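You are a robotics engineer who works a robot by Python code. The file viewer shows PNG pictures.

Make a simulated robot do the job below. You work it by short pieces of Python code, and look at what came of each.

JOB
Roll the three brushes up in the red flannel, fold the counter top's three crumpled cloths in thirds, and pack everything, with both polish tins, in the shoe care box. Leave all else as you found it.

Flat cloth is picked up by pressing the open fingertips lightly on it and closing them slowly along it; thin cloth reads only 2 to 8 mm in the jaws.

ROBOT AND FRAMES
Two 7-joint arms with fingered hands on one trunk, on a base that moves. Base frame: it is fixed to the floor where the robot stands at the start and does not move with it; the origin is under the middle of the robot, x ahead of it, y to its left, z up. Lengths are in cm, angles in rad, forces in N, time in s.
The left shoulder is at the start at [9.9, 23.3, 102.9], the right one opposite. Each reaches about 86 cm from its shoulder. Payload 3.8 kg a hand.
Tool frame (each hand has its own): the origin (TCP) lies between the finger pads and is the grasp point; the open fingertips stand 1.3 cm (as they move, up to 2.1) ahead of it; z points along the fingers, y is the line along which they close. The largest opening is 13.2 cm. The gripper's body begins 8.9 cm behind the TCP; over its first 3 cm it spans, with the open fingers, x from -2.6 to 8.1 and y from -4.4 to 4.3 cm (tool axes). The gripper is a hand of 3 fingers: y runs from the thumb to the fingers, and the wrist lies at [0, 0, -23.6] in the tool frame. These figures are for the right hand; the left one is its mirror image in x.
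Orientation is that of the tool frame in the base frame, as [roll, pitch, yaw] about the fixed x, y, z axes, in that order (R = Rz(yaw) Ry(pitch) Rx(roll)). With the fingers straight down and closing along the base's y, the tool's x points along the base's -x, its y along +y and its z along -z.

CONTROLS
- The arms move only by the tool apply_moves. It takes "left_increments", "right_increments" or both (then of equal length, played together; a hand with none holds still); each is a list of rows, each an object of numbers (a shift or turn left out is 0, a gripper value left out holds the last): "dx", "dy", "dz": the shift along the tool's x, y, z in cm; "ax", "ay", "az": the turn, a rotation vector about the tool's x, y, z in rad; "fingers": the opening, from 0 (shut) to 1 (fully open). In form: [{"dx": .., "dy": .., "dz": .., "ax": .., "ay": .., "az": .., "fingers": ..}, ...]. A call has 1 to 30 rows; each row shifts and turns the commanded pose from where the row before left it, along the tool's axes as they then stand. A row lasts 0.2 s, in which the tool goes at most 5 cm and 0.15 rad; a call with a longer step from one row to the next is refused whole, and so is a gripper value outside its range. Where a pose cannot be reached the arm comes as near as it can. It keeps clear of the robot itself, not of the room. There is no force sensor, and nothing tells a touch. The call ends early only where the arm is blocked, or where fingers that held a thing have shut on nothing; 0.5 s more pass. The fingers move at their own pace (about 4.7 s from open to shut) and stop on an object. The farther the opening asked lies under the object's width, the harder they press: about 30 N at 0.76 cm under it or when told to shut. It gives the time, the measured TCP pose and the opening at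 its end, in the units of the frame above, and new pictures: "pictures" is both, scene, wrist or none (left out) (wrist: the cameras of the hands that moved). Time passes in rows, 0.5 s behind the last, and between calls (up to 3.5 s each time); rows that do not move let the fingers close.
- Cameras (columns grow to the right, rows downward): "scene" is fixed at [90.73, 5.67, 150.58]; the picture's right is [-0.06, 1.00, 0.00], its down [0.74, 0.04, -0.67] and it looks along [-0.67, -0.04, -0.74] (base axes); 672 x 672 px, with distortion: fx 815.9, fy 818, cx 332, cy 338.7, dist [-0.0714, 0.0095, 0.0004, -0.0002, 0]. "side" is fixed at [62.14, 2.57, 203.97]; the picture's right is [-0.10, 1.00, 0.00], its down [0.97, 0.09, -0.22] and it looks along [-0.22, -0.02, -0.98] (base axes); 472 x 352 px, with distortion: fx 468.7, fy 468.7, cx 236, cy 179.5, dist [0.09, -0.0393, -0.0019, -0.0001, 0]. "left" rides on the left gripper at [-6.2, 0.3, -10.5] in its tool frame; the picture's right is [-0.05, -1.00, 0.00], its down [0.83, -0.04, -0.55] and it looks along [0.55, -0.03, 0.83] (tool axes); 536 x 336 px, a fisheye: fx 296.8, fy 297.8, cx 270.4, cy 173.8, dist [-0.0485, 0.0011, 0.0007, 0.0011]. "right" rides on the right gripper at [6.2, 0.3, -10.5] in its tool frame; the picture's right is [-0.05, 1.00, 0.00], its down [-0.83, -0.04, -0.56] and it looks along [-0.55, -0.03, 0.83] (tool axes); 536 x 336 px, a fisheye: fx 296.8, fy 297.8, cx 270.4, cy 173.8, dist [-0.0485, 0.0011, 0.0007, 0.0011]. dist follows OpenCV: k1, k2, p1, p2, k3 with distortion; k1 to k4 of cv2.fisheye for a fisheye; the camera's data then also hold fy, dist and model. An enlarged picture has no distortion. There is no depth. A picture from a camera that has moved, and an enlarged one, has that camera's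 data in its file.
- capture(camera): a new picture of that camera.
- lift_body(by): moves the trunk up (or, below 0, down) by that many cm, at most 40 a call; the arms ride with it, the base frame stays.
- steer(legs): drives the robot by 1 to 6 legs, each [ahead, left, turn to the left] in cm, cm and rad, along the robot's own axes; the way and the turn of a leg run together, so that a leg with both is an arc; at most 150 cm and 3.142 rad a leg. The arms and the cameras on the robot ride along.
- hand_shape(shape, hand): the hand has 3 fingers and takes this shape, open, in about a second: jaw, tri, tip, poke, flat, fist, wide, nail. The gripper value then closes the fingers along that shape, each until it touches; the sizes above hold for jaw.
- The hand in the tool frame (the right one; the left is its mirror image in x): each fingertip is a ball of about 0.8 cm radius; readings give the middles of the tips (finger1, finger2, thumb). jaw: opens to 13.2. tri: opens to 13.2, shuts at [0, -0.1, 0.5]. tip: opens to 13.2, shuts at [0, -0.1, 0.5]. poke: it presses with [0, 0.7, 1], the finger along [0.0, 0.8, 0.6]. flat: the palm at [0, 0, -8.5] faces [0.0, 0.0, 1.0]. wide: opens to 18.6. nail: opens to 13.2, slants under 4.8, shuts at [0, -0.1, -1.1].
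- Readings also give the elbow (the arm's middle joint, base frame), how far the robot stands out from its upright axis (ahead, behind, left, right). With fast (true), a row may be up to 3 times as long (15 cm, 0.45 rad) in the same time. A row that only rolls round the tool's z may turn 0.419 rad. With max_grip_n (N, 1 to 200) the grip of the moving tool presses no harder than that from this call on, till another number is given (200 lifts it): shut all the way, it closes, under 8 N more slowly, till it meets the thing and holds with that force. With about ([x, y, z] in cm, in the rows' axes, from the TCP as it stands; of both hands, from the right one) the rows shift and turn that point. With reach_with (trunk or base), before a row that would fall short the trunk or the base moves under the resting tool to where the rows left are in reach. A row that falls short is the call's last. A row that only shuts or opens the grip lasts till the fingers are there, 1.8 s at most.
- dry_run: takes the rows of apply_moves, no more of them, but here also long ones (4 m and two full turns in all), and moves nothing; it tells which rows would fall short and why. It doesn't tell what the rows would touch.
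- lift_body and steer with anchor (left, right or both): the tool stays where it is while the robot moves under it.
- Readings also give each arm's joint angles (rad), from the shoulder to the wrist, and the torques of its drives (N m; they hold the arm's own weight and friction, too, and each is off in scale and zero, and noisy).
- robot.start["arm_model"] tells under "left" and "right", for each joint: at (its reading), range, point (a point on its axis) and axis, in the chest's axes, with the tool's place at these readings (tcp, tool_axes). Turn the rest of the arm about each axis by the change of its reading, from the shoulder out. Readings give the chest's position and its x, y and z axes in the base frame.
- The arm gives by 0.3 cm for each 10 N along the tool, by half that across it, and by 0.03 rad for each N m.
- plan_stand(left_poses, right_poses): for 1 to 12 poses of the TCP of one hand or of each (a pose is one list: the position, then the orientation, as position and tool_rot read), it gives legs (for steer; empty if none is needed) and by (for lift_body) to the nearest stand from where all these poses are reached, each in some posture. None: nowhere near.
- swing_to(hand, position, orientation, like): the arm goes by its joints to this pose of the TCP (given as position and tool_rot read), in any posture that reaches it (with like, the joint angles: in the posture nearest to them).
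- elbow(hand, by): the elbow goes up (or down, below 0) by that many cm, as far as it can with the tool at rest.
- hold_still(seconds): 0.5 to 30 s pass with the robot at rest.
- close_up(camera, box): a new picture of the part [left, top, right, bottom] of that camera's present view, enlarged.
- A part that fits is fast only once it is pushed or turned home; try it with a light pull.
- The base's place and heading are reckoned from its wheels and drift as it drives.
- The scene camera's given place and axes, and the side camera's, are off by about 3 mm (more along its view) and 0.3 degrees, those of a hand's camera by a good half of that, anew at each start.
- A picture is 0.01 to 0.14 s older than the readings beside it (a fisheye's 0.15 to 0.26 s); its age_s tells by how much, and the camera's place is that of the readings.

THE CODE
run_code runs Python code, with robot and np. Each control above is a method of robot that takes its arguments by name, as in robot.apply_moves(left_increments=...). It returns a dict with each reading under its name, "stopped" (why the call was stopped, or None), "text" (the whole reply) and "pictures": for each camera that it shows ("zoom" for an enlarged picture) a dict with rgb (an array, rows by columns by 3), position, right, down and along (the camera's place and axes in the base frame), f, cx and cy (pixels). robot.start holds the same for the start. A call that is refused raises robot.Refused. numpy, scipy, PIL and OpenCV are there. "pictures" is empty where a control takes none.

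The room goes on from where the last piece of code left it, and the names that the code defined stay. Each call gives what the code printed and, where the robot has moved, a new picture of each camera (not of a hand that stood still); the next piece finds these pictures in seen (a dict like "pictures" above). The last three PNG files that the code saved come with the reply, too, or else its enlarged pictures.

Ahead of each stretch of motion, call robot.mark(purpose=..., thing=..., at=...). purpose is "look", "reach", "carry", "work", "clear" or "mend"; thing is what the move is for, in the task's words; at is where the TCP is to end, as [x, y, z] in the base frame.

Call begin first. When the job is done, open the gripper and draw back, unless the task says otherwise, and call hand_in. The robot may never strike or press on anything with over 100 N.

Request:
begin()

```text
The code runs in /workdir/runs/start0.
clock: 0.0
left_position: [47.06, 18.83, 95.88]
left_tool_rot: [-3.136, 0.007, 3.14]
left_finger_gap: 13.18
left_shape: jaw
left_fingertips: [[-1.17, 7.37, 0.55], [1.2, 7.3, 0.5], [0.01, -7.52, 0.43]]
left_joint angles: [2.353, 1.335, -1.337, 1.906, -1.168, 1.709, -0.445]
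left_joint torques: [8.96, 2.19, 2.72, -1.08, 0.1, 0.23, -0.05]
left_elbow: [31.89, 44.2, 114.0]
right_position: [33.18, -16.36, 104.29]
right_tool_rot: [3.14, 0.0, -3.14]
right_finger_gap: 13.18
right_shape: jaw
right_fingertips: [[1.2, 7.4, 0.53], [-1.17, 7.41, 0.5], [0.13, -7.57, 0.44]]
right_joint angles: [2.691, 1.396, -1.295, 2.157, 2.342, -1.775, -0.126]
right_joint torques: [8.5, -1.88, 6.4, -3.73, 0.09, -0.03, 0.05]
right_elbow: [27.52, -44.6, 119.8]
trunk travel left (down, up): [-31.8, 16.4]
robot x, y, heading: [0.05, 0.27, 0.0]
stands out: [56.0, 28.0, 51.0, 51.0]
chest position: [5.23, -0.01, 101.82]
chest axes: [[0.8535, 0.0, -0.5211], [0.0, 1.0, 0.0], [0.5211, 0.0, 0.8535]]
at 0 s; pictures: scene, right, left, side
```

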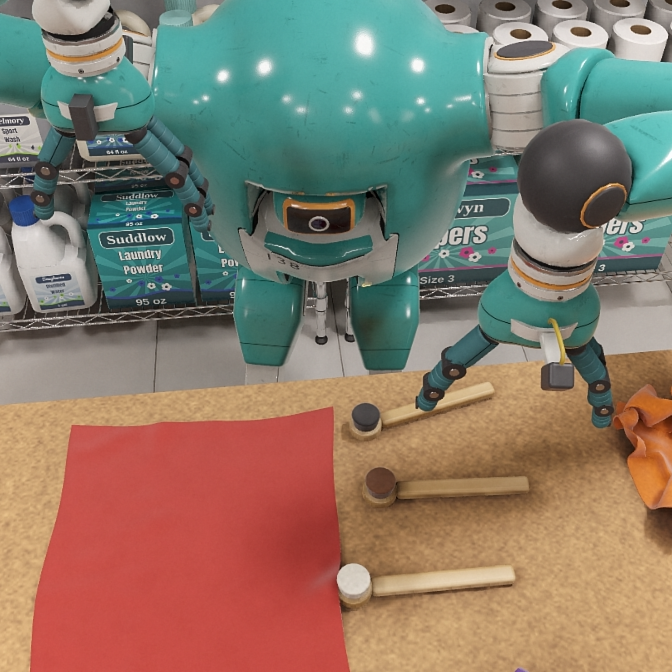

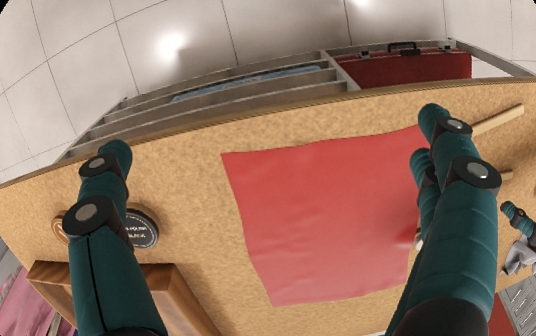

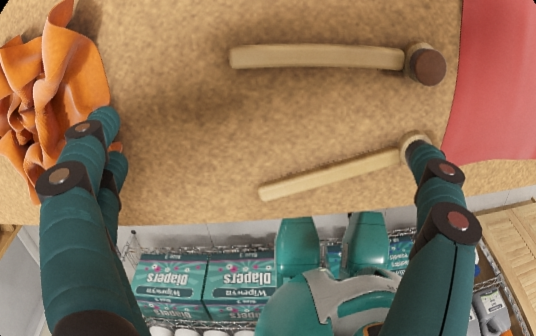

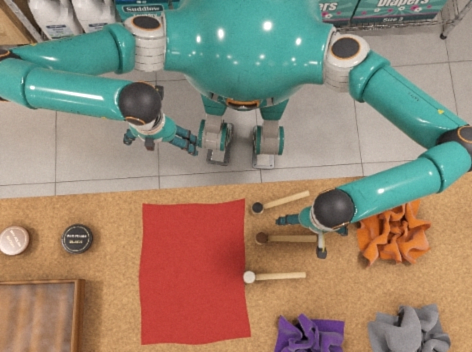

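```python
import json, numpy as np
from PIL import Image
print(robot.start.keys())
print({k:(v if k not in('pictures',) else None) for k,v in robot.start.items() if k not in ('text',)})
for k,p in robot.start['pictures'].items():
    print(k,{a:b for a,b in p.items() if a!='rgb'})
p=robot.capture(camera='side')
im=Image.fromarray(p['pictures']['side']['rgb']).resize((1416,1056),Image.LANCZOS); im.save('side0.png')
```

```text
dict_keys(['stopped', 'text', 'clock', 'left_position', 'left_tool_rot', 'left_finger_gap', 'left_shape', 'left_fingertips', 'left_joint angles', 'left_joint torques', 'left_elbow', 'right_position', 'right_tool_rot', 'right_finger_gap', 'right_shape', 'right_fingertips', 'right_joint angles', 'right_joint torques', 'right_elbow', 'trunk travel left (down, up)', 'robot x, y, heading', 'stands out', 'chest position', 'chest axes', 'pictures', 'arm_model'])
{'stopped': None, 'clock': 0.0, 'left_position': [47.06, 18.83, 95.88], 'left_tool_rot': [-3.136, 0.007, 3.14], 'left_finger_gap': 13.18, 'left_shape': 'jaw', 'left_fingertips': [[-1.17, 7.37, 0.55], [1.2, 7.3, 0.5], [0.01, -7.52, 0.43]], 'left_joint angles': [2.353, 1.335, -1.337, 1.906, -1.168, 1.709, -0.445], 'left_joint torques': [8.96, 2.19, 2.72, -1.08, 0.1, 0.23, -0.05], 'left_elbow': [31.89, 44.2, 114.0], 'right_position': [33.18, -16.36, 104.29], 'right_tool_rot': [3.14, 0.0, -3.14], 'right_finger_gap': 13.18, 'right_shape': 'jaw', 'right_fingertips': [[1.2, 7.4, 0.53], [-1.17, 7.41, 0.5], [0.13, -7.57, 0.44]], 'right_joint angles': [2.691, 1.396, -1.295, 2.157, 2.342, -1.775, -0.126], 'right_joint torques': [8.5, -1.88, 6.4, -3.73, 0.09, -0.03, 0.05], 'right_elbow': [27.52, -44.6, 119.8], 'trunk travel left (down, up)': [-31.8, 16.4], 'robot x, y, heading': [0.05, 0.27, 0.0], 'stands out':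 [56.0, 28.0, 51.0, 51.0], 'chest position': [5.23, -0.01, 101.82], 'chest axes': [[0.8535, 0.0, -0.5211], [0.0, 1.0, 0.0], [0.5211, 0.0, 0.8535]], 'pictures': None, 'arm_model': {'left': {'at': [2.35358, 1.33483, -1.33675, 1.90625, -1.1685, 1.70815, -0.44506], 'range': [[-1.15192, 2.96706], [-0.40143, 2.56563], [-2.56563, 2.56563], [0.03491, 2.51327], [-2.86234, 2.86234], [-2.00713, 2.00713], [-3.00197, 3.00197]], 'point': [[2.0, 17.39, 0.0], [3.45, 23.26, 3.32], [6.95, 30.18, 9.11], [16.39, 44.25, 24.3], [20.55, 37.05, 29.82], [26.34, 18.96, 36.79], [29.24, 18.93, 32.12]], 'axis': [[0.0, -0.9553, -0.2955], [-0.7052, -0.2095, 0.6773], [-0.3621, -0.7149, -0.5982], [0.8273, 0.0491, -0.5595], [-0.2862, 0.894, -0.3447], [0.7687, 0.4291, 0.4744], [-0.5275, 0.0056, 0.8496]], 'slides': [False, False, False, False, False, False, False], 'tcp': [38.81, 18.83, 16.71], 'tool_axes': [[-0.8496, 0.0017, -0.5275], [0.0044, 1.0, -0.0039], [0.5275, -0.0056, -0.8496]]}, 'right': {'at': [2.692, 1.39714, -1.29573, 2.15653, 2.34276, -1.77517, -0.12636], 'range': [[-1.15192, 2.96706], [-0.40143, 2.56563], [-2.56563, 2.56563], [0.03491, 2.51327], [-2.86234, 2.86234], [-2.00713, 2.00713], [-3.00197, 3.00197]], 'point': [[2.0, -17.39, 0.0], [2.89, -23.15, 3.7], [4.8, -30.19, 10.04], [9.66, -44.62, 26.97], [10.32, -36.05, 32.02], [10.25, -16.39, 36.83], [13.12, -16.39, 32.13]], 'axis': [[0.0, -0.9553, 0.2955], [0.9006, -0.1284, -0.4152], [0.1983, -0.7287, 0.6555], [-0.9718, -0.0591, 0.2282], [-0.0033, 0.9714, 0.2375], [0.8468, -0.1236, 0.5174], [0.5216, 0.0015, -0.8532]], 'slides': [False, False, False, False, False, False, False], 'tcp': [22.58, -16.36, 16.66], 'tool_axes': [[-0.8532, -0.0024, -0.5216], [-0.0028, 1.0, 0.0], [0.5216, 0.0015, -0.8532]]}}}
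scene {'position': array([ 90.73,   5.67, 150.58]), 'right': array([-0.0555,  0.9985,  0.    ]), 'down': array([ 0.7383,  0.041 , -0.6732]), 'along': array([-0.6722, -0.0373, -0.7394]), 'f': 815.9, 'cx': 332.0, 'cy': 338.7, 'fy': 818.0, 'dist': array([-0.0714,  0.0095,  0.0004, -0.0002,  0.    ]), 'model': 'radial', 'age_s': 0.047}
right {'position': array([ 26.97, -16.13, 114.8 ]), 'right': array([0.0477, 0.9989, 0.0014]), 'down': array([ 0.831 , -0.0405,  0.5549]), 'along': array([ 0.5543, -0.0253, -0.832 ]), 'f': 296.8, 'cx': 270.4, 'cy': 173.8, 'fy': 297.8, 'dist': array([-0.0485,  0.0011,  0.0007,  0.0011]), 'model': 'fisheye', 'age_s': 0.222}
left {'position': array([ 53.21,  19.16, 106.4 ]), 'right': array([ 0.052 , -0.9986,  0.0063]), 'down': array([-0.8343, -0.04  ,  0.5498]), 'along': array([-0.5488, -0.0339, -0.8353]), 'f': 296.8, 'cx': 270.4, 'cy': 173.8, 'fy': 297.8, 'dist': array([-0.0485,  0.0011,  0.0007,  0.0011]), 'model': 'fisheye', 'age_s': 0.21}
side {'position': array([ 62.14,   2.57, 203.97]), 'right': array([-0.0958,  0.9954,  0.    ]), 'down': array([ 0.9713,  0.0935, -0.2189]), 'along': array([-0.2179, -0.021 , -0.9758]), 'f': 468.7, 'cx': 236.0, 'cy': 179.5, 'fy': 468.7, 'dist': array([ 0.09  , -0.0393, -0.0019, -0.0001,  0.    ]), 'model': 'radial', 'age_s': 0.083}
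at 0 s; pictures: side0.png
```

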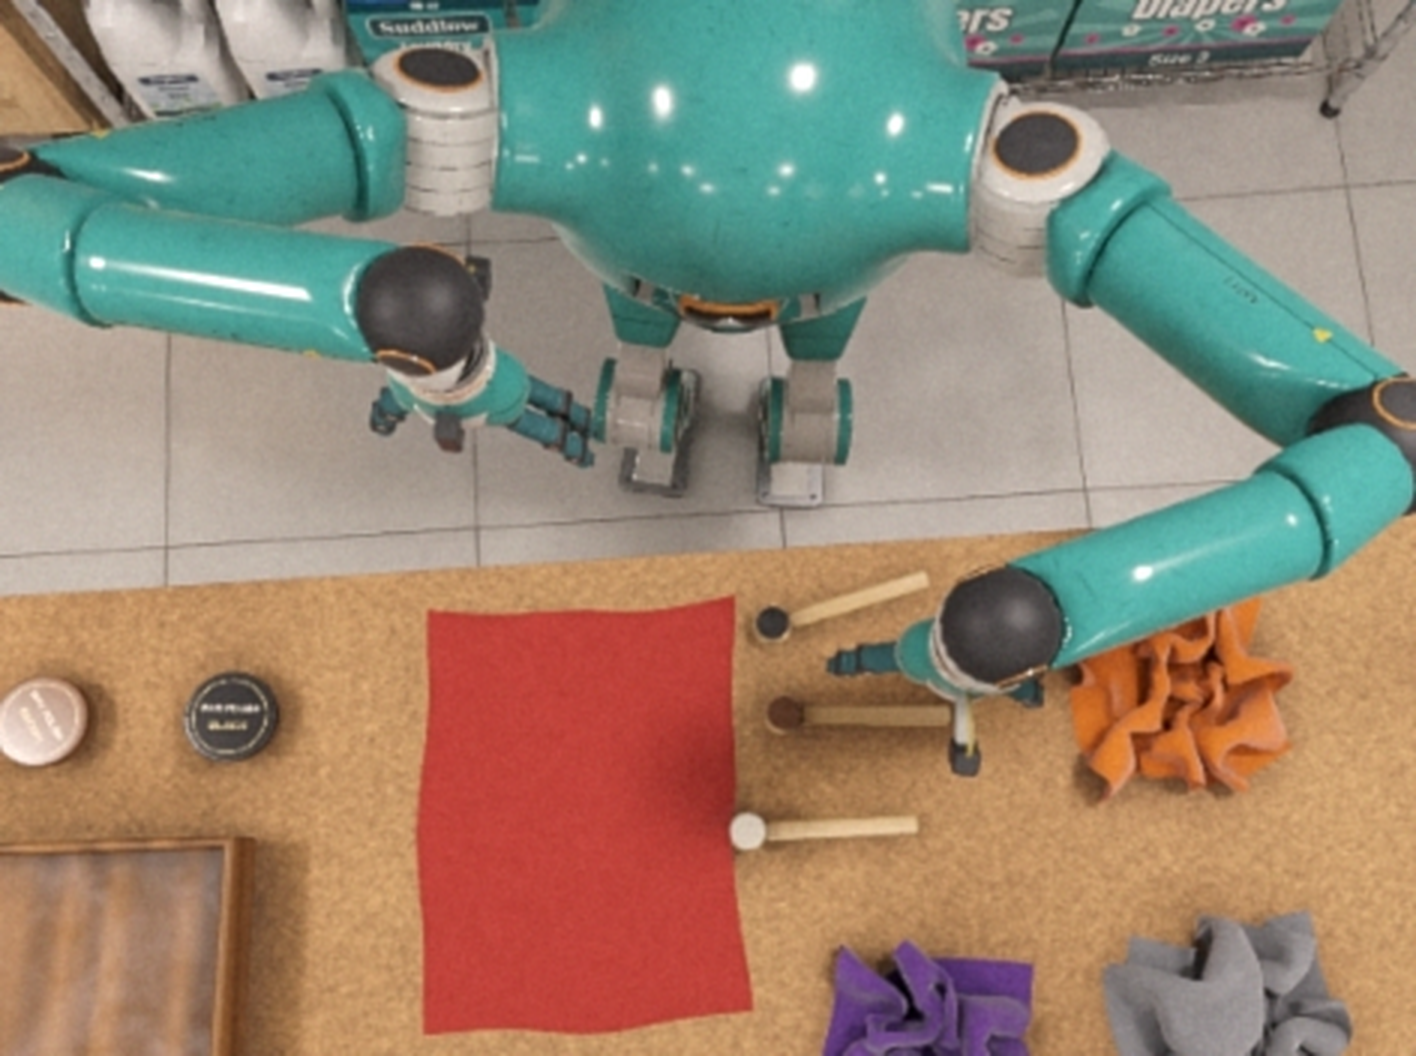

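```python
import cv2
from scipy.spatial.transform import Rotation as Rot
def Kof(p): return np.array([[p['f'],0,p['cx']],[0,p.get('fy',p['f']),p['cy']],[0,0,1.]])
def ray(p,uv):
    uv=np.array(uv,float).reshape(-1,1,2)
    m=p.get('model')
    if m=='fisheye': n=cv2.fisheye.undistortPoints(uv,Kof(p),np.array(p['dist'],float))
    elif m: n=cv2.undistortPoints(uv,Kof(p),np.array(p['dist'],float))
    else: n=cv2.undistortPoints(uv,Kof(p),None)
    n=n.reshape(-1,2)
    d=n[:,:1]*np.array(p['right'])+n[:,1:]*np.array(p['down'])+np.array(p['along'])
    return d/np.linalg.norm(d,axis=1,keepdims=True)
def onz(p,uv,z):
    d=ray(p,uv); o=np.array(p['position'])
    r=o+d*((z-o[2])/d[:,2:3])
    return r[0] if np.ndim(uv)==1 else r
def proj(p,P):
    P1=np.array(P,float).reshape(-1,3)-np.array(p['position'])
    c=np.stack([P1@np.array(p['right']),P1@np.array(p['down']),P1@np.array(p['along'])],1)
    m=p.get('model')
    if m=='fisheye':
        r=np.hypot(c[:,0],c[:,1])+1e-9; th=np.arctan2(r,c[:,2]); k=p['dist']
        td=th*(1+k[0]*th**2+k[1]*th**4+k[2]*th**6+k[3]*th**8)
        uv=np.stack([p['f']*td*c[:,0]/r+p['cx'],p['fy']*td*c[:,1]/r+p['cy']],1)
    else:
        uv=cv2.projectPoints(c.reshape(-1,1,3),np.zeros(3),np.zeros(3),Kof(p),np.array(p['dist'],float) if m else None)[0].reshape(-1,2)
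    return uv[0] if np.ndim(P)==1 else uv
def tri(*obs):
    A=np.zeros((3,3));b=np.zeros(3);L=[]
    for p,uv in obs:
        d=ray(p,uv)[0];o=np.array(p['position']);M=np.eye(3)-np.outer(d,d);A+=M;b+=M@o;L.append((M,o))
    X=np.linalg.solve(A,b)
    return X.round(2),[round(float(np.linalg.norm(M@(X-o))),2) for M,o in L]
S0=robot.start['pictures']
sc,sd,lf,rt=S0['scene'],S0['side'],S0['left'],S0['right']
print(tri((sc,(72,425)),(sd,(142.7,203.5)),(rt,(221,154))))
print(tri((sc,(333,407)),(sd,(244.6,198.7))))
print(tri((sc,(493,387)),(sd,(308.5,193)),(lf,(260,193))))
print(tri((sc,(365,414)),(sd,(257,207.3))))
print(tri((sc,(380,481)),(sd,(261.3,237.5)),(lf,(429,67))))
print(tri((sc,(353,579)),(sd,(249,276.7))))
print(tri((sc,(514,573)),(sd,(305.5,274.6))))
z=robot.close_up(camera='scene',box=[320,360,560,620])
print({a:b for a,b in z['pictures']['zoom'].items() if a!='rgb'},z['pictures']['zoom']['rgb'].shape)
z1=z['pictures']['zoom']
z2=robot.close_up(camera='side',box=[0,180,160,352])['pictures']['zoom']
z3=robot.close_up(camera='side',box=[260,180,472,352])['pictures']['zoom']
```

```text
(array([ 44.02, -23.01,  84.71]), [0.07, 0.25, 0.27])
(array([40.4 ,  2.84, 84.98]), [0.14, 0.14])
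(array([37.47, 19.08, 85.62]), [0.16, 0.2, 0.05])
(array([42.68,  6.12, 87.07]), [0.1, 0.1])
(array([50.37,  7.7 , 87.57]), [0.15, 0.18, 0.13])
(array([59.88,  5.62, 87.02]), [0.09, 0.09])
(array([58.01, 19.43, 85.74]), [0.08, 0.08])
{'position': array([ 90.73,   5.67, 150.58]), 'right': array([-0.0555,  0.9985,  0.    ]), 'down': array([ 0.7383,  0.041 , -0.6732]), 'along': array([-0.6722, -0.0373, -0.7394]), 'f': 2083.1, 'cx': 56.2, 'cy': -54.3, 'age_s': 0.047} (672, 672, 3)
at 0 s; pictures: 003_zoom.png, 004_zoom.png, 005_zoom.png
```

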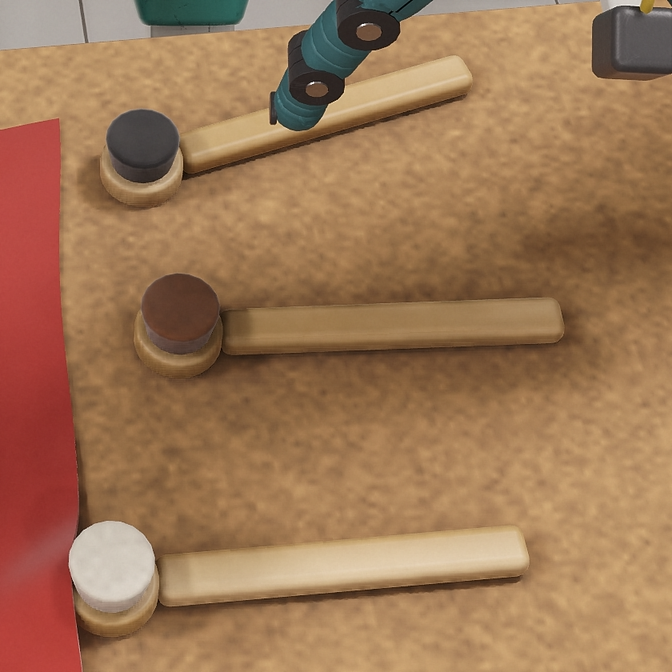

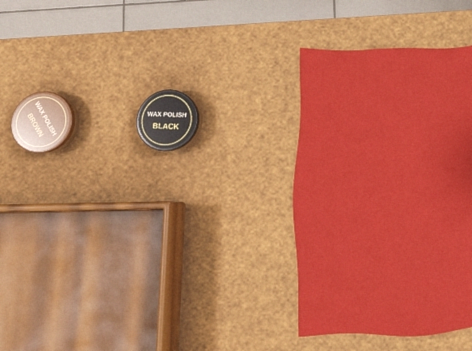

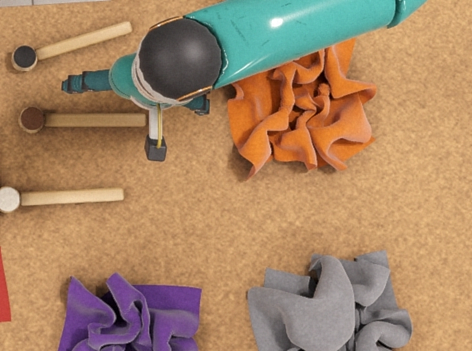

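```python
from PIL import ImageDraw
ZT=84.6
def ortho(p,x0,x1,y0,y1,z=ZT,s=8,grid=10,name=None):
    # picture: right = +y, down = +x (as the fixed cameras)
    H=int((x1-x0)*s);W=int((y1-y0)*s)
    X,Y=np.meshgrid(x0+(np.arange(H)+.5)/s,y0+(np.arange(W)+.5)/s,indexing='ij')
    P=np.stack([X.ravel(),Y.ravel(),np.full(X.size,z)],1)
    P1=P-np.array(p['position'])
    c=np.stack([P1@np.array(p['right']),P1@np.array(p['down']),P1@np.array(p['along'])],1)
    m=p.get('model')
    if m=='fisheye': uv=proj(p,P)
    else:
        a=c[:,0]/c[:,2];b=c[:,1]/c[:,2];r2=a*a+b*b
        if m:
            k1,k2,p1,p2,k3=p['dist'];f=1+k1*r2+k2*r2**2+k3*r2**3
            a,b=a*f+2*p1*a*b+p2*(r2+2*a*a),b*f+p1*(r2+2*b*b)+2*p2*a*b
        uv=np.stack([p['f']*a+p['cx'],p.get('fy',p['f'])*b+p['cy']],1); uv[(c[:,2]<=0)|(r2>1.2)]=-10
    im=cv2.remap(p['rgb'],uv[:,0].reshape(H,W).astype('f4'),uv[:,1].reshape(H,W).astype('f4'),cv2.INTER_CUBIC)
    im=Image.fromarray(im);d=ImageDraw.Draw(im,'RGBA')
    if grid:
        for x in range(int(np.ceil(x0/grid))*grid,int(x1)+1,grid):
            d.line([(0,(x-x0)*s),(W,(x-x0)*s)],fill=(255,255,255,90));d.text((2,(x-x0)*s),f'x{x}',fill=(0,255,255))
        for y in range(int(np.ceil(y0/grid))*grid,int(y1)+1,grid):
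            d.line([((y-y0)*s,0),((y-y0)*s,H)],fill=(255,255,255,90));d.text(((y-y0)*s+2,2),f'y{y}',fill=(0,255,255))
    if name: im.save(name)
    return im
ortho(sd,25,100,-75,75,name='o_side.png')
ortho(rt,25,130,-100,75,s=7,name='o_rt.png')
Image.fromarray(rt['rgb']).resize((1608,1008),Image.LANCZOS).save('rt0.png')
```

```text
at 0 s; pictures: o_side.png, o_rt.png, rt0.png
```

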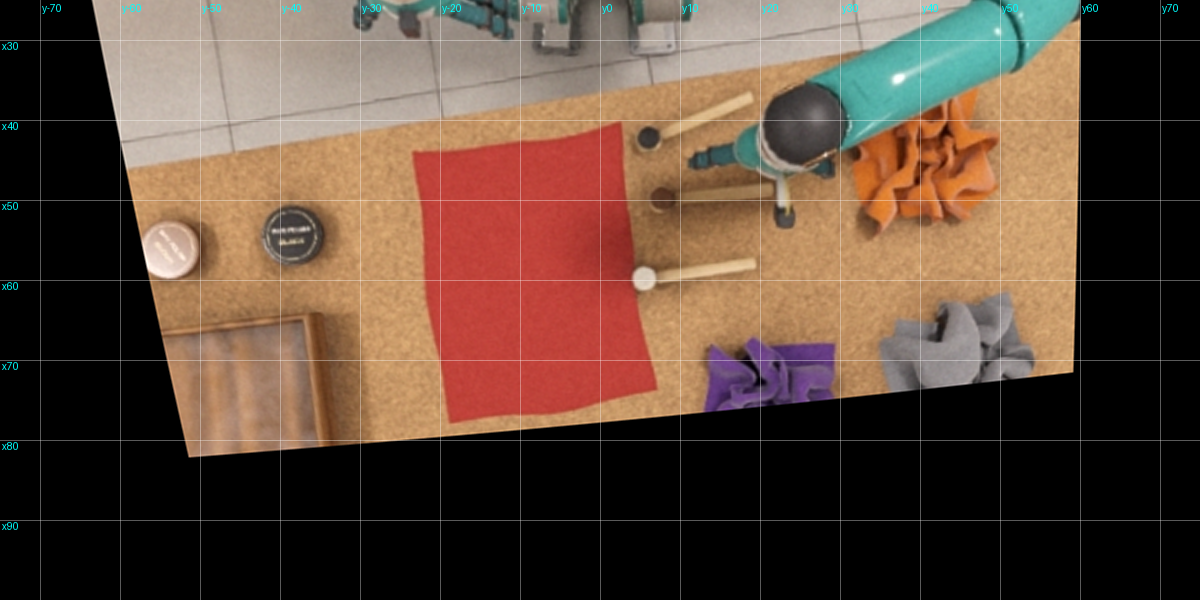

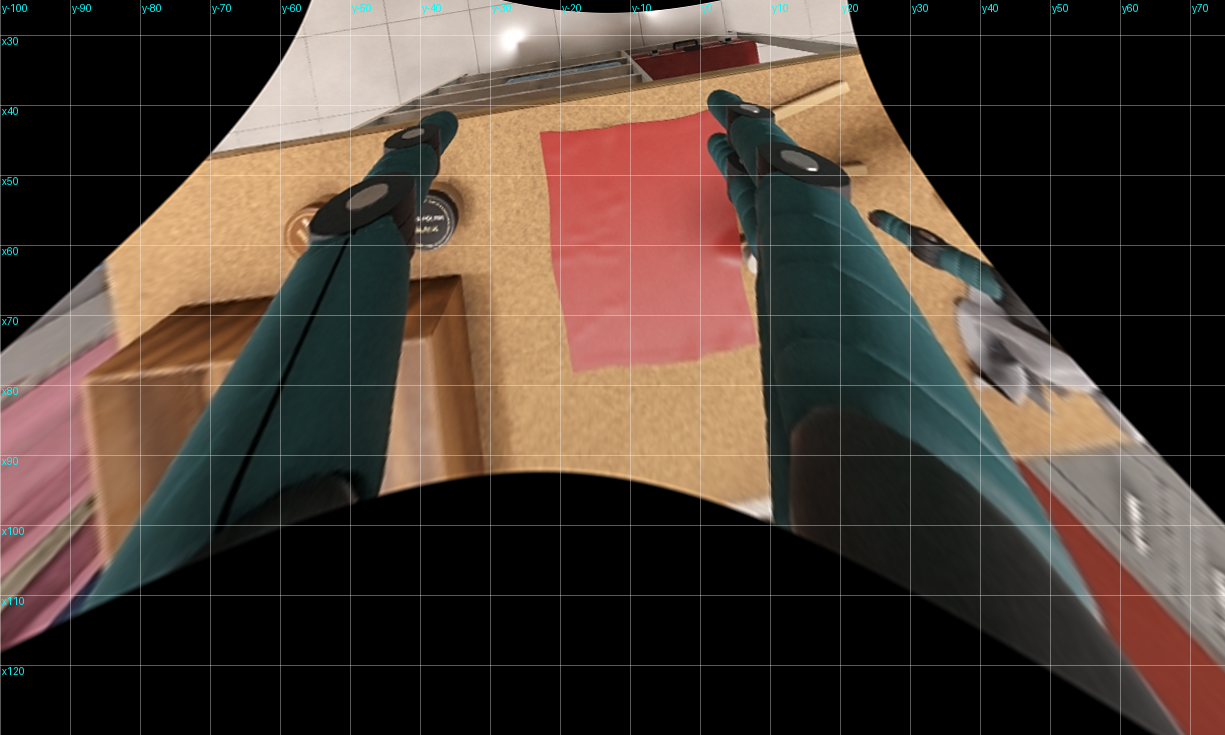

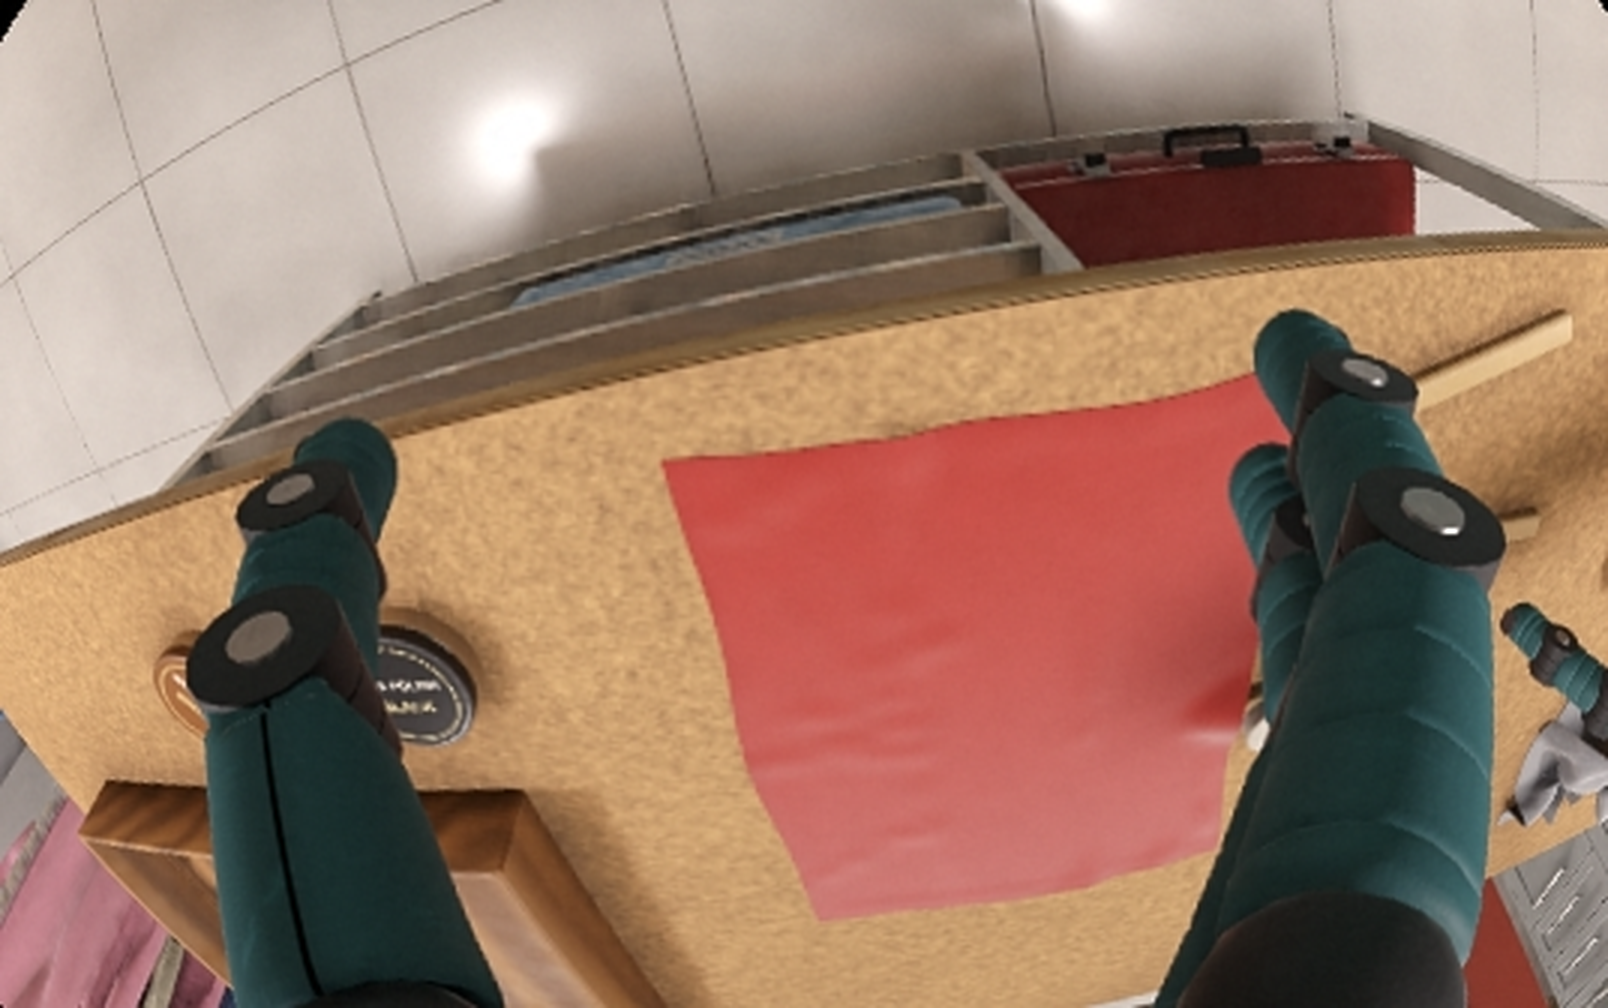

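```python
def zoom(cam,box): return robot.close_up(camera=cam,box=[int(b) for b in box])['pictures']['zoom']
za=zoom('left',[215,20,465,215]); zb=zoom('side',[235,180,325,290]); zc=zoom('right',[0,190,240,336])
for z in (za,zb,zc): print(z['rgb'].shape,{a:b for a,b in z.items() if a!='rgb'})
print('box corner top',tri((sd,(252/3,838/3)),(rt,(502/3,872/3))))
print('box bottom', onz(rt,(524/3,792/3),ZT), onz(rt,(106/3,782/3),ZT))
```

```text
(536, 536, 3) {'position': array([ 53.21,  19.16, 106.4 ]), 'right': array([ 0.052 , -0.9986,  0.0063]), 'down': array([-0.8343, -0.04  ,  0.5498]), 'along': array([-0.5488, -0.0339, -0.8353]), 'f': 473.0, 'cx': 99.9, 'cy': 399.6, 'age_s': 0.21}
(351, 472, 3) {'position': array([ 62.14,   2.57, 203.97]), 'right': array([-0.0958,  0.9954,  0.    ]), 'down': array([ 0.9713,  0.0935, -0.2189]), 'along': array([-0.2179, -0.021 , -0.9758]), 'f': 1500.3, 'cx': 95.5, 'cy': -1.6, 'age_s': 0.083}
(536, 536, 3) {'position': array([ 26.97, -16.13, 114.8 ]), 'right': array([0.0477, 0.9989, 0.0014]), 'down': array([ 0.831 , -0.0405,  0.5549]), 'along': array([ 0.5543, -0.0253, -0.832 ]), 'f': 256.5, 'cx': 549.8, 'cy': -14.2, 'age_s': 0.222}
box corner top (array([ 63.98, -33.41,  90.59]), [0.44, 0.44])
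box bottom [ 64.58210019 -34.11684591  84.6       ] [ 69.22742984 -74.41878818  84.6       ]
at 0 s; pictures: 006_zoom.png, 007_zoom.png, 008_zoom.png
```

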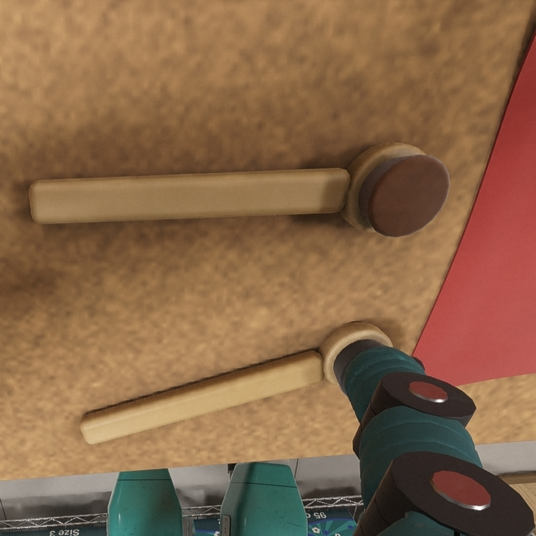

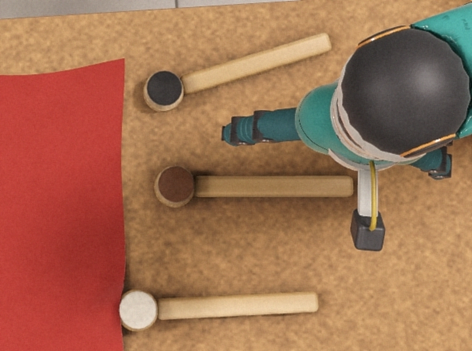

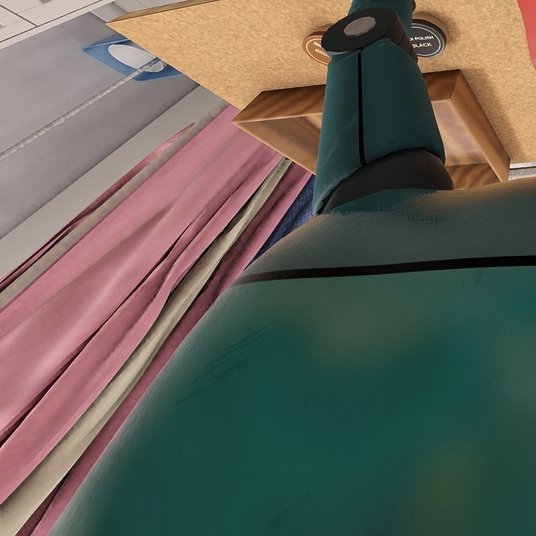

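```python
print('brown head top',tri((z1,(180,307)),(zb,(176,184)),(za,(409,195))))
print('brown head top L+scene',tri((z1,(180,307)),(za,(409,195))))
print('brown end top',tri((z1,(559,314)),(za,(32,202))))
print('brown neck top',tri((z1,(226,326)),(zb,(196,186)),(za,(348,191))))
print('black end',tri((z1,(466,68)),(zb,(328,41)),(za,(85,430))))
print('black head',tri((z1,(143,138)),(zb,(163,88))))
print('white head',tri((z1,(112,559)),(zb,(137,309))))
print('white end',tri((z1,(524,545)),(zb,(317,302))))
for zz in (85.6,87.3):
  print(zz,[onz(c,uv,zz).round(2) for c,uv in ([(z1,(559,314)),(za,(32,202)),(z1,(226,326)),(zb,(196,186)),(za,(348,191))] if zz<86 else [(z1,(180,307)),(zb,(176,184)),(za,(409,195))])])
print('box',onz(zc,(510,160),90.6),onz(zc,(464,89),90.6),onz(zc,(232,119),90.6),onz(zc,(461,68),84.6),onz(zc,(262,90),84.6))
print('counter far edge',onz(zc,(520,164),84.6),onz(zc,(535,162),84.6), 'right end',onz(zc,(106,21),84.6))
Image.fromarray(zc['rgb'][0:220,200:536]).resize((1344,880),Image.LANCZOS).save('a.png')
```

```text
brown head top (array([50.45,  7.68, 87.84]), [0.19, 0.22, 0.15])
brown head top L+scene (array([50.64,  7.75, 88.04]), [0.1, 0.1])
brown end top (array([49.32, 21.46, 86.52]), [0.05, 0.05])
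brown neck top (array([50.3 ,  9.33, 86.54]), [0.23, 0.21, 0.16])
black end (array([37.43, 19.04, 85.6 ]), [0.11, 0.09, 0.06])
black head (array([42.73,  6.18, 87.12]), [0.14, 0.14])
white head (array([59.91,  5.65, 87.23]), [0.12, 0.12])
white end (array([58.04, 19.37, 86.  ]), [0.05, 0.05])
85.6 [array([48.71, 21.64, 85.6 ]), array([49.16, 21.62, 85.6 ]), array([49.89,  9.56, 85.6 ]), array([50.  ,  9.34, 85.6 ]), array([50.24,  8.71, 85.6 ])]
87.3 [array([50.27,  7.82, 87.3 ]), array([50.17,  7.69, 87.3 ]), array([50.46,  7.2 , 87.3 ])]
box [ 86.02781019 -27.17346822  90.6       ] [ 61.63627462 -31.0553206   90.6       ] [ 68.07708813 -73.08212595  90.6       ] [ 64.06372821 -33.84878528  84.6       ] [ 68.60213387 -73.86067546  84.6       ]
counter far edge [103.10906153 -27.58978445  84.6       ] [102.14512411 -23.54824765  84.6       ] right end [ 50.30122059 -86.19309961  84.6       ]
at 0 s; pictures: a.png
```

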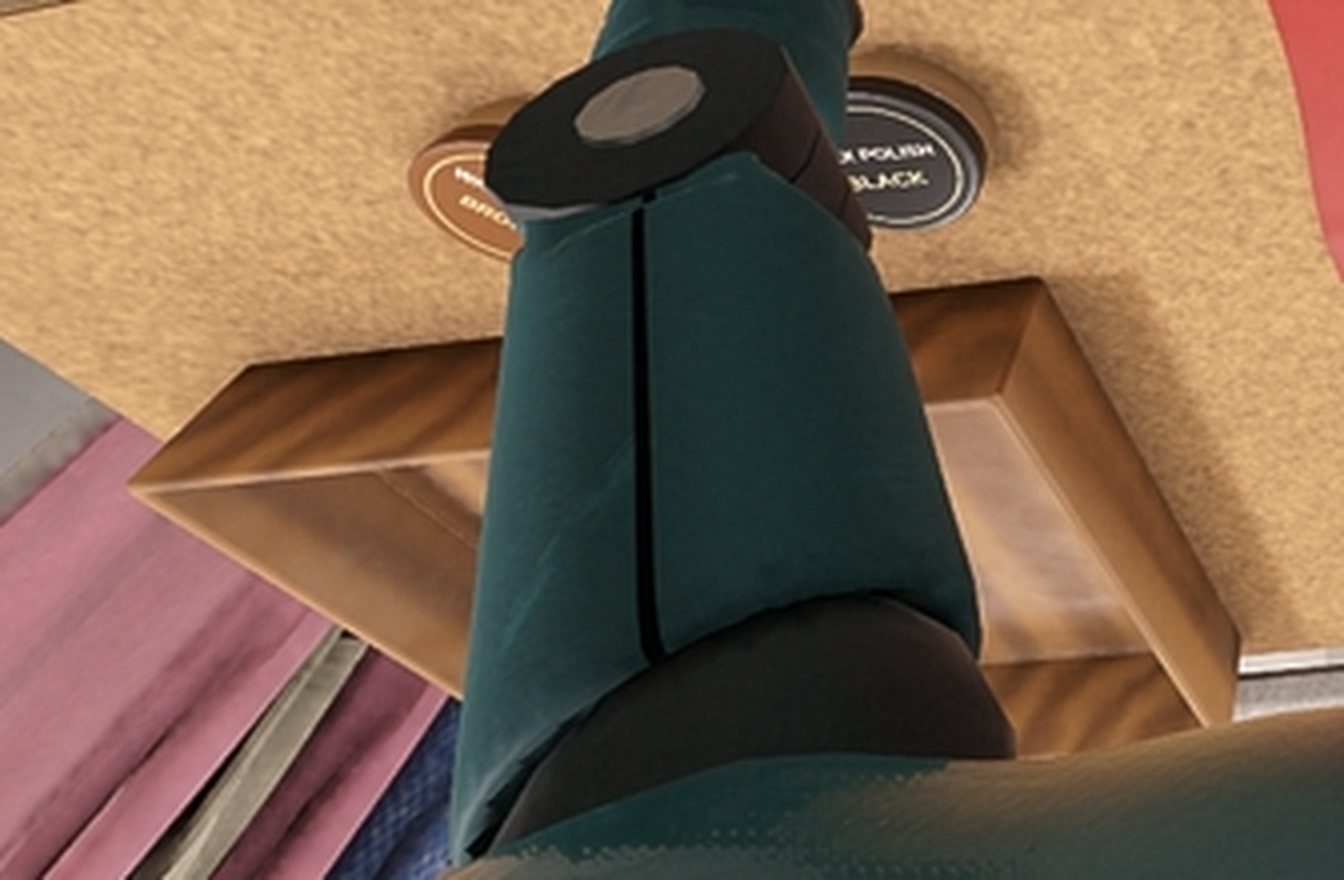

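```python
from scipy.optimize import least_squares
def wood_mask(a):
    h=cv2.cvtColor(a,cv2.COLOR_RGB2HSV)
    return (h[...,0]>=11)&(h[...,0]<=22)&(h[...,1]>70)&(h[...,1]<175)&(h[...,2]>70)
def match(p1,p2,x0,x1,y0,y1,z=None,s=5,win=5,step=2.5,search=2.0,thr=0.6,blur=1.0):
    z=ZT if z is None else z
    A=np.array(ortho(p1,x0,x1,y0,y1,z,s,0));B=np.array(ortho(p2,x0,x1,y0,y1,z,s,0))
    mA,mB=wood_mask(A),wood_mask(B)
    def hp(a):
        g=cv2.cvtColor(a,cv2.COLOR_RGB2GRAY).astype('f4');return cv2.GaussianBlur(g,(0,0),blur)-cv2.GaussianBlur(g,(0,0),4)
    a,b=hp(A),hp(B);w=int(win*s/2);r=int(search*s);out=[]
    for i in range(w+r,a.shape[0]-w-r,int(step*s)):
        for j in range(w+r,a.shape[1]-w-r,int(step*s)):
            if mA[i-w:i+w,j-w:j+w].mean()<.99 or mB[i-w:i+w,j-w:j+w].mean()<.97: continue
            t=a[i-w:i+w,j-w:j+w]
            if np.abs(t).max()>5*t.std() or t.std()>6: continue
            c=cv2.matchTemplate(b[i-w-r:i+w+r,j-w-r:j+w+r],t,cv2.TM_CCOEFF_NORMED)
            k=np.unravel_index(c.argmax(),c.shape)
            if c.max()<thr or min(k)==0 or max(k)==2*r: continue
            di=k[0]-r+.5*(c[k[0]-1,k[1]]-c[k[0]+1,k[1]])/(c[k[0]-1,k[1]]-2*c[k]+c[k[0]+1,k[1]])
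            dj=k[1]-r+.5*(c[k[0],k[1]-1]-c[k[0],k[1]+1])/(c[k[0],k[1]-1]-2*c[k]+c[k[0],k[1]+1])
            P=[x0+i/s,y0+j/s,z];Q=[x0+(i+di)/s,y0+(j+dj)/s,z]
            out.append((proj(p1,P),proj(p2,Q),P,Q,c.max()))
    return out
M={}
for n,(a,b) in {'sc-sd':('scene','side'),'sc-l':('scene','left'),'sd-l':('side','left'),'sc-r':('scene','right'),'sd-r':('side','right')}.items():
    m=match(S0[a],S0[b],28,85,-62,62);M[(a,b)]=m
    if m:
        D=np.array([np.array(q[3])-q[2] for q in m]);print(n,len(m),np.median(D,0).round(2),D.std(0).round(2))
def corr(p,e):
    q=dict(p);R=Rot.from_rotvec(e[3:]).as_matrix()
    q['position']=np.array(p['position'])+e[:3]
    for k in('right','down','along'): q[k]=R@np.array(p[k])
    return q
names=['scene','side','left','right']
def res(x):
    C={n:corr(S0[n],x[6*i:6*i+6]) for i,n in enumerate(names)};r=[]
    for (a,b),m in M.items():
        if not m: continue
        r.append(((onz(C[a],np.array([q[0] for q in m]),x[-1])-onz(C[b],np.array([q[1] for q in m]),x[-1]))[:,:2]/0.1).ravel())
    for i,n in enumerate(names):
        r.append(x[6*i:6*i+3]/(0.3 if i<2 else 0.25));r.append(x[6*i+3:6*i+6]/(0.004 if i<2 else 0.005))
    return np.concatenate(r)
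x0=np.zeros(25);x0[-1]=84.8
so=least_squares(res,x0,loss='soft_l1')
for i,n in enumerate(names): print(n,so.x[6*i:6*i+3].round(2),np.degrees(so.x[6*i+3:6*i+6]).round(2))
print(so.x[-1],np.median(np.abs(so.fun))*.1, np.sqrt(np.linalg.inv(so.jac.T@so.jac)[-1,-1]))
```

```text
sc-sd 18 [ 0.11 -0.21  0.  ] [0.03 0.03 0.  ]
sc-l 18 [0.28 0.1  0.  ] [0.15 0.18 0.  ]
sc-r 4 [-0.18  0.92  0.  ] [0.04 0.04 0.  ]
sd-r 46 [-0.02  0.53  0.  ] [0.05 0.05 0.  ]
scene [ 0.09 -0.01  0.34] [ 0.01  0.1  -0.07]
side [-0.1   0.01 -0.11] [ 0.14 -0.04 -0.11]
left [-0.42  0.08 -0.23] [0.07 0.07 0.26]
right [ 0.5  -0.08  0.09] [-0.03 -0.18 -0.17]
85.33246911830005 0.01688648952512395 0.2939042334556839
at 0 s; pictures: none, as the robot has not moved
```

```python
from scipy.spatial.transform import Slerp
ZT=85.3
ERR={n:so.x[6*i:6*i+6].copy() for i,n in enumerate(names)}
def fx(p,cam): return corr(p,ERR[cam]) if cam in('scene','side') else p
def zoom(cam,box): return fx(robot.close_up(camera=cam,box=[int(b) for b in box])['pictures']['zoom'],cam)
def cap(cam): return fx(robot.capture(camera=cam)['pictures'][cam],cam)
def Rd(phi,tilt=0,tdir=0):
    """fingers down, tool y at heading phi (deg); fingers tilted by tilt (deg) toward heading tdir"""
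    a=np.radians(phi);y=np.array([np.cos(a),np.sin(a),0]);z=np.array([0,0,-1.]);R=np.stack([np.cross(y,z),y,z],1)
    t=np.radians(tdir);return Rot.from_rotvec(np.radians(tilt)*np.array([np.sin(t),-np.cos(t),0])).as_matrix()@R
def rpy(R): return [float(v) for v in Rot.from_matrix(R).as_euler('xyz')]
LAST=robot.start
def meas(h,r=None):
    r=r or LAST;return np.array(r[h+'_position'],float),Rot.from_euler('xyz',r[h+'_tool_rot']).as_matrix()
def tips(h,r=None):
    r=r or LAST;p,R=meas(h,r);return p+np.array(r[h+'_fingertips'])@R.T
CMD={h:meas(h) for h in('left','right')}
def sync(*hs):
    for h in hs or('left','right'): CMD[h]=meas(h)
TIPLOG=[]
def W(p=None,R=None,f=None,v=None,n=None): return dict(p=None if p is None else np.array(p,float),R=R,f=f,v=v,n=n)
def plan(wl,v=4.0,w=0.14,blend=3.0):
    """wl: {hand:[W..]} equal counts. returns rows per hand and end poses. f of a waypoint is sent from the start of its leg"""
    hs=list(wl);N=len(wl[hs[0]]);P={};Q={};F={}
    for h in hs:
        P[h]=[CMD[h][0]];Q[h]=[CMD[h][1]];F[h]=[]
        for a in wl[h]:
            P[h].append(P[h][-1] if a['p'] is None else a['p']);Q[h].append(Q[h][-1] if a['R'] is None else a['R']);F[h].append(a['f'])
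    T=[]
    for i in range(N):
        a=wl[hs[0]][i];t=0
        for h in hs:
            t=max(t,np.linalg.norm(P[h][i+1]-P[h][i])/(a['v'] or v),Rot.from_matrix(Q[h][i].T@Q[h][i+1]).magnitude()/w)
        T.append(max(t,a['n'] or 0,1e-3))
    tt=np.r_[0,np.cumsum(T)];n=max(1,int(np.ceil(tt[-1]-1e-6)));ts=np.linspace(0,tt[-1],n+1)
    rows={};end={};trace={}
    for h in hs:
        A=np.array(P[h]);ps=np.stack([np.interp(ts,tt,A[:,k]) for k in range(3)],1)
        for i in range(1,N):   # round the corners
            l0=np.linalg.norm(A[i]-A[i-1]);l1=np.linalg.norm(A[i+1]-A[i])
            if blend<=0 or min(l0,l1)<.05: continue
            b0=min(blend/l0,.5);b1=min(blend/l1,.5);t0=tt[i]-b0*T[i-1];t1=tt[i]+b1*T[i]
            a0=A[i]+(A[i-1]-A[i])*b0;a1=A[i]+(A[i+1]-A[i])*b1
            for k,t in enumerate(ts):
                if t0<t<t1:
                    s=.5*(t-t0)/(tt[i]-t0) if t<tt[i] else .5+.5*(t-tt[i])/(t1-tt[i]);ps[k]=(1-s)**2*a0+2*s*(1-s)*A[i]+s*s*a1
        Rs=Slerp(tt,Rot.from_matrix(np.array(Q[h])))(np.clip(ts,0,tt[-1])).as_matrix();rr=[];sent=-1
        for k in range(n):
            d=Rs[k].T@(ps[k+1]-ps[k]);a=Rot.from_matrix(Rs[k].T@Rs[k+1]).as_rotvec()
            r=dict(zip(('dx','dy','dz','ax','ay','az'),[round(float(q),4) for q in np.r_[d,a]]))
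            i=min(N-1,int(np.searchsorted(tt,(ts[k]+ts[k+1])/2))-1)
            fs=[q for q in F[h][sent+1:i+1] if q is not None];sent=max(sent,i)
            if fs: r['fingers']=float(np.clip(fs[-1]/13.2,0,1))
            rr.append(r)
        rows[h]=rr;end[h]=(ps[-1],Rs[-1]);trace[h]=(ps,Rs)
    return rows,end,trace
def report(r,hs=('left','right')):
    global LAST;LAST=r
    if r.get('stopped'): print('STOPPED',r['stopped'])
    for h in hs:
        p,R=meas(h);TIPLOG.append((r[h+'_shape'],r[h+'_finger_gap'],r[h+'_fingertips']))
        print(h,'p',p,'err',(p-CMD[h][0]).round(2),'rot err',Rot.from_matrix(R@CMD[h][1].T).as_rotvec().round(3),'gap',r[h+'_finger_gap'],'tipz',(tips(h)[:,2]-.8-ZT).round(2),'q',np.round(r[h+'_joint angles'],2))
def go(left=None,right=None,v=4.0,w=0.14,blend=3.0,dry=False,quiet=False,**kw):
    wl={h:x for h,x in(('left',left),('right',right)) if x}
    rows,end,tr=plan(wl,v,w,blend);n=len(next(iter(rows.values())))
    if w>.15 or v>5: kw['fast']=True
    if dry:
        r=robot.dry_run(**{h+'_increments':rows[h][:30] for h in rows});print(n,'rows',r['text']);return r
    for s in range(0,n,30):
        r=robot.apply_moves(**{h+'_increments':rows[h][s:s+30] for h in rows},**kw)
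        e=min(n,s+30)
        for h in rows: CMD[h]=(tr[h][0][e],tr[h][1][e])
        bad=r.get('stopped') or 'short' in r['text']
        if e==n and not quiet or bad: report(r,list(rows))
        else: globals()['LAST']=r
        if bad: print(r['text'][:700]);raise RuntimeError('stopped')
    return r
def dry(**wl):
    """long rows straight to each waypoint"""
    a={}
    for h,ws in wl.items():
        p,R=CMD[h];rr=[]
        for q in ws:
            p2=p if q['p'] is None else q['p'];R2=R if q['R'] is None else q['R']
            rr.append(dict(zip(('dx','dy','dz','ax','ay','az'),map(float,np.r_[R.T@(p2-p),Rot.from_matrix(R.T@R2).as_rotvec()]))));p,R=p2,R2
        a[h+'_increments']=rr
    r=robot.dry_run(**a);print(r['text']);return r
sc1,zb1=fx(z1,'scene'),fx(zb,'side')
BR={}
for n,(hs_,hb,es,eb) in dict(brown=((180,307),(176,184),(559,314),None),black=((143,138),(163,88),(466,68),(328,41)),white=((112,559),(137,309),(524,545),(317,302))).items():
    H=tri((sc1,hs_),(zb1,hb));E=onz(sc1,es,ZT+1.05);d=E-H[0]
    BR[n]=(H[0],np.degrees(np.arctan2(d[1],d[0])));print(n,H,E.round(2),BR[n][1],np.linalg.norm(d[:2]))
zf=zoom('side',[125,185,265,352])
sd1=fx(sd,'side')
print([onz(sd1,np.array(uv)/3,ZT+.2).round(1) for uv in((428,610),(734,597),(752,1009),(424,1033),(580,611),(590,1032))])
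dry(left=[W([50,8,88],Rd(6)),W([55,-16,88],Rd(8)),W([42,6,88],Rd(22)),W([51,-1,88],Rd(188)),W([60,6,87],Rd(188)),W([41,1,86.5],Rd(188)),W([73,5,86.5],Rd(188))])
dry(right=[W([44,-21,86.5],Rd(188)),W([55,-20,92],Rd(188)),W([76,-17,86.5],Rd(188))])
dry(right=[W([44,-21,86.5],Rd(188)),W([55,-20,92],Rd(188)),W([76,-17,86.5],Rd(188,20,8))])
```

```text
brown (array([50.21,  7.93, 87.65]), [0.05, 0.05]) [48.93 21.61 86.35] 95.35461218103787 13.73715199992093
black (array([42.85,  6.36, 87.73]), [0.01, 0.01]) [37.61 19.14 86.35] 112.27460444703613 13.815390259145586
white (array([59.91,  5.81, 87.69]), [0.0, 0.0]) [58.01 19.47 86.35] 97.8972398454383 13.795572364592669
[array([ 44.1, -22.7,  85.5]), array([40.6,  3.1, 85.5]), array([73.6,  7.5, 85.5]), array([ 77.7, -18.2,  85.5]), array([43. , -9.9, 85.5]), array([76.5, -5.2, 85.5])]
left hand would fall short: row 7 (row 7: the arm is stretched; short by 4.2 cm and 0.0 rad; no clear posture reaches the last pose from here; it does with the base 10.0 cm ahead and 0.0 to the left; it does with the tool turned by [0.07, -0.524, 0.0] rad about the base axes; with reach_with the robot looks for a place from which the rows are in reach)
left fingertips at the last pose, as now bent (base frame): [[65.5, 5.2, 86.0], [65.8, 2.8, 86.0], [80.4, 6.0, 86.1]]
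right hand would fall short: row 3 (row 3: joint 7 at its end (1 is at the shoulder); short by 4.9 cm and 0.0 rad; no clear posture reaches the last pose from here; it does with the base 10.0 cm ahead and 0.0 to the left; it does with the tool turned by [0.07, -0.524, 0.0] rad about the base axes; with reach_with the robot looks for a place from which the rows are in reach)
right fingertips at the last pose, as now bent (base frame): [[68.8, -19.2, 86.0], [68.5, -16.8, 86.0], [83.4, -15.9, 86.1]]
every row is in reach
right fingertips at the last pose, as now bent (base frame): [[69.5, -19.1, 83.5], [69.1, -16.7, 83.5], [83.1, -16.0, 88.7]]
at 0 s; pictures: scene, side, 009_zoom.png
```

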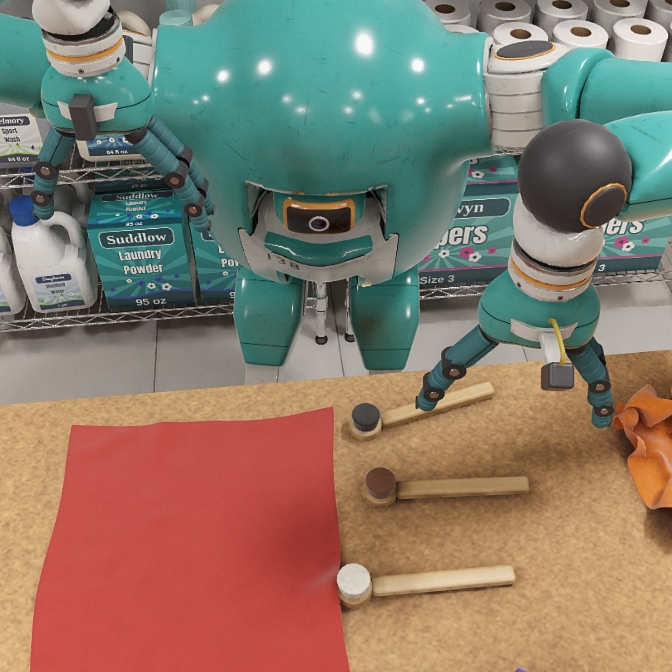

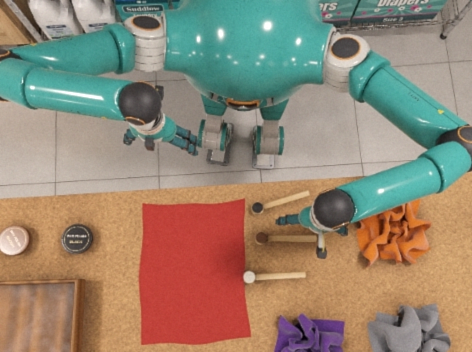

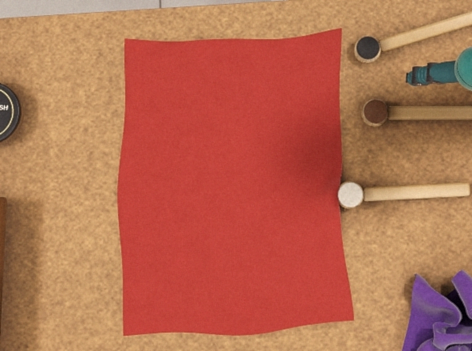

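```python
H,ang=BR['brown']
robot.mark(purpose='reach',thing='brown brush',at=[H[0],H[1],87.7])
r=go(left=[W([H[0],H[1],92.5],Rd(ang-90),5.5)])
L1=cap('left');zl=zoom('left',[170,60,370,260])
print(r['left_fingertips'])
print('pred',proj(zl,H))
m=match(S0['left'],L1,35,65,-5,30);D=np.array([np.array(q[3])-q[2] for q in m]);print(len(m),np.median(D,0) if m else None)
```

```text
left p [50.18  7.89 92.52] err [-0.03 -0.04  0.02] rot err [-0.002 -0.003 -0.002] gap 5.46 tipz [5.93 5.93 5.99] q [ 2.24  0.97 -1.24  1.71 -1.3   1.72 -1.77]
[[-1.14, 3.55, 0.5], [1.22, 3.5, 0.5], [-0.01, -3.56, 0.42]]
pred [269.13504156 162.38424757]
4 [ 0.20617096 -0.14000326  0.        ]
at 3 s; pictures: scene, left, side, 016_zoom.png
```

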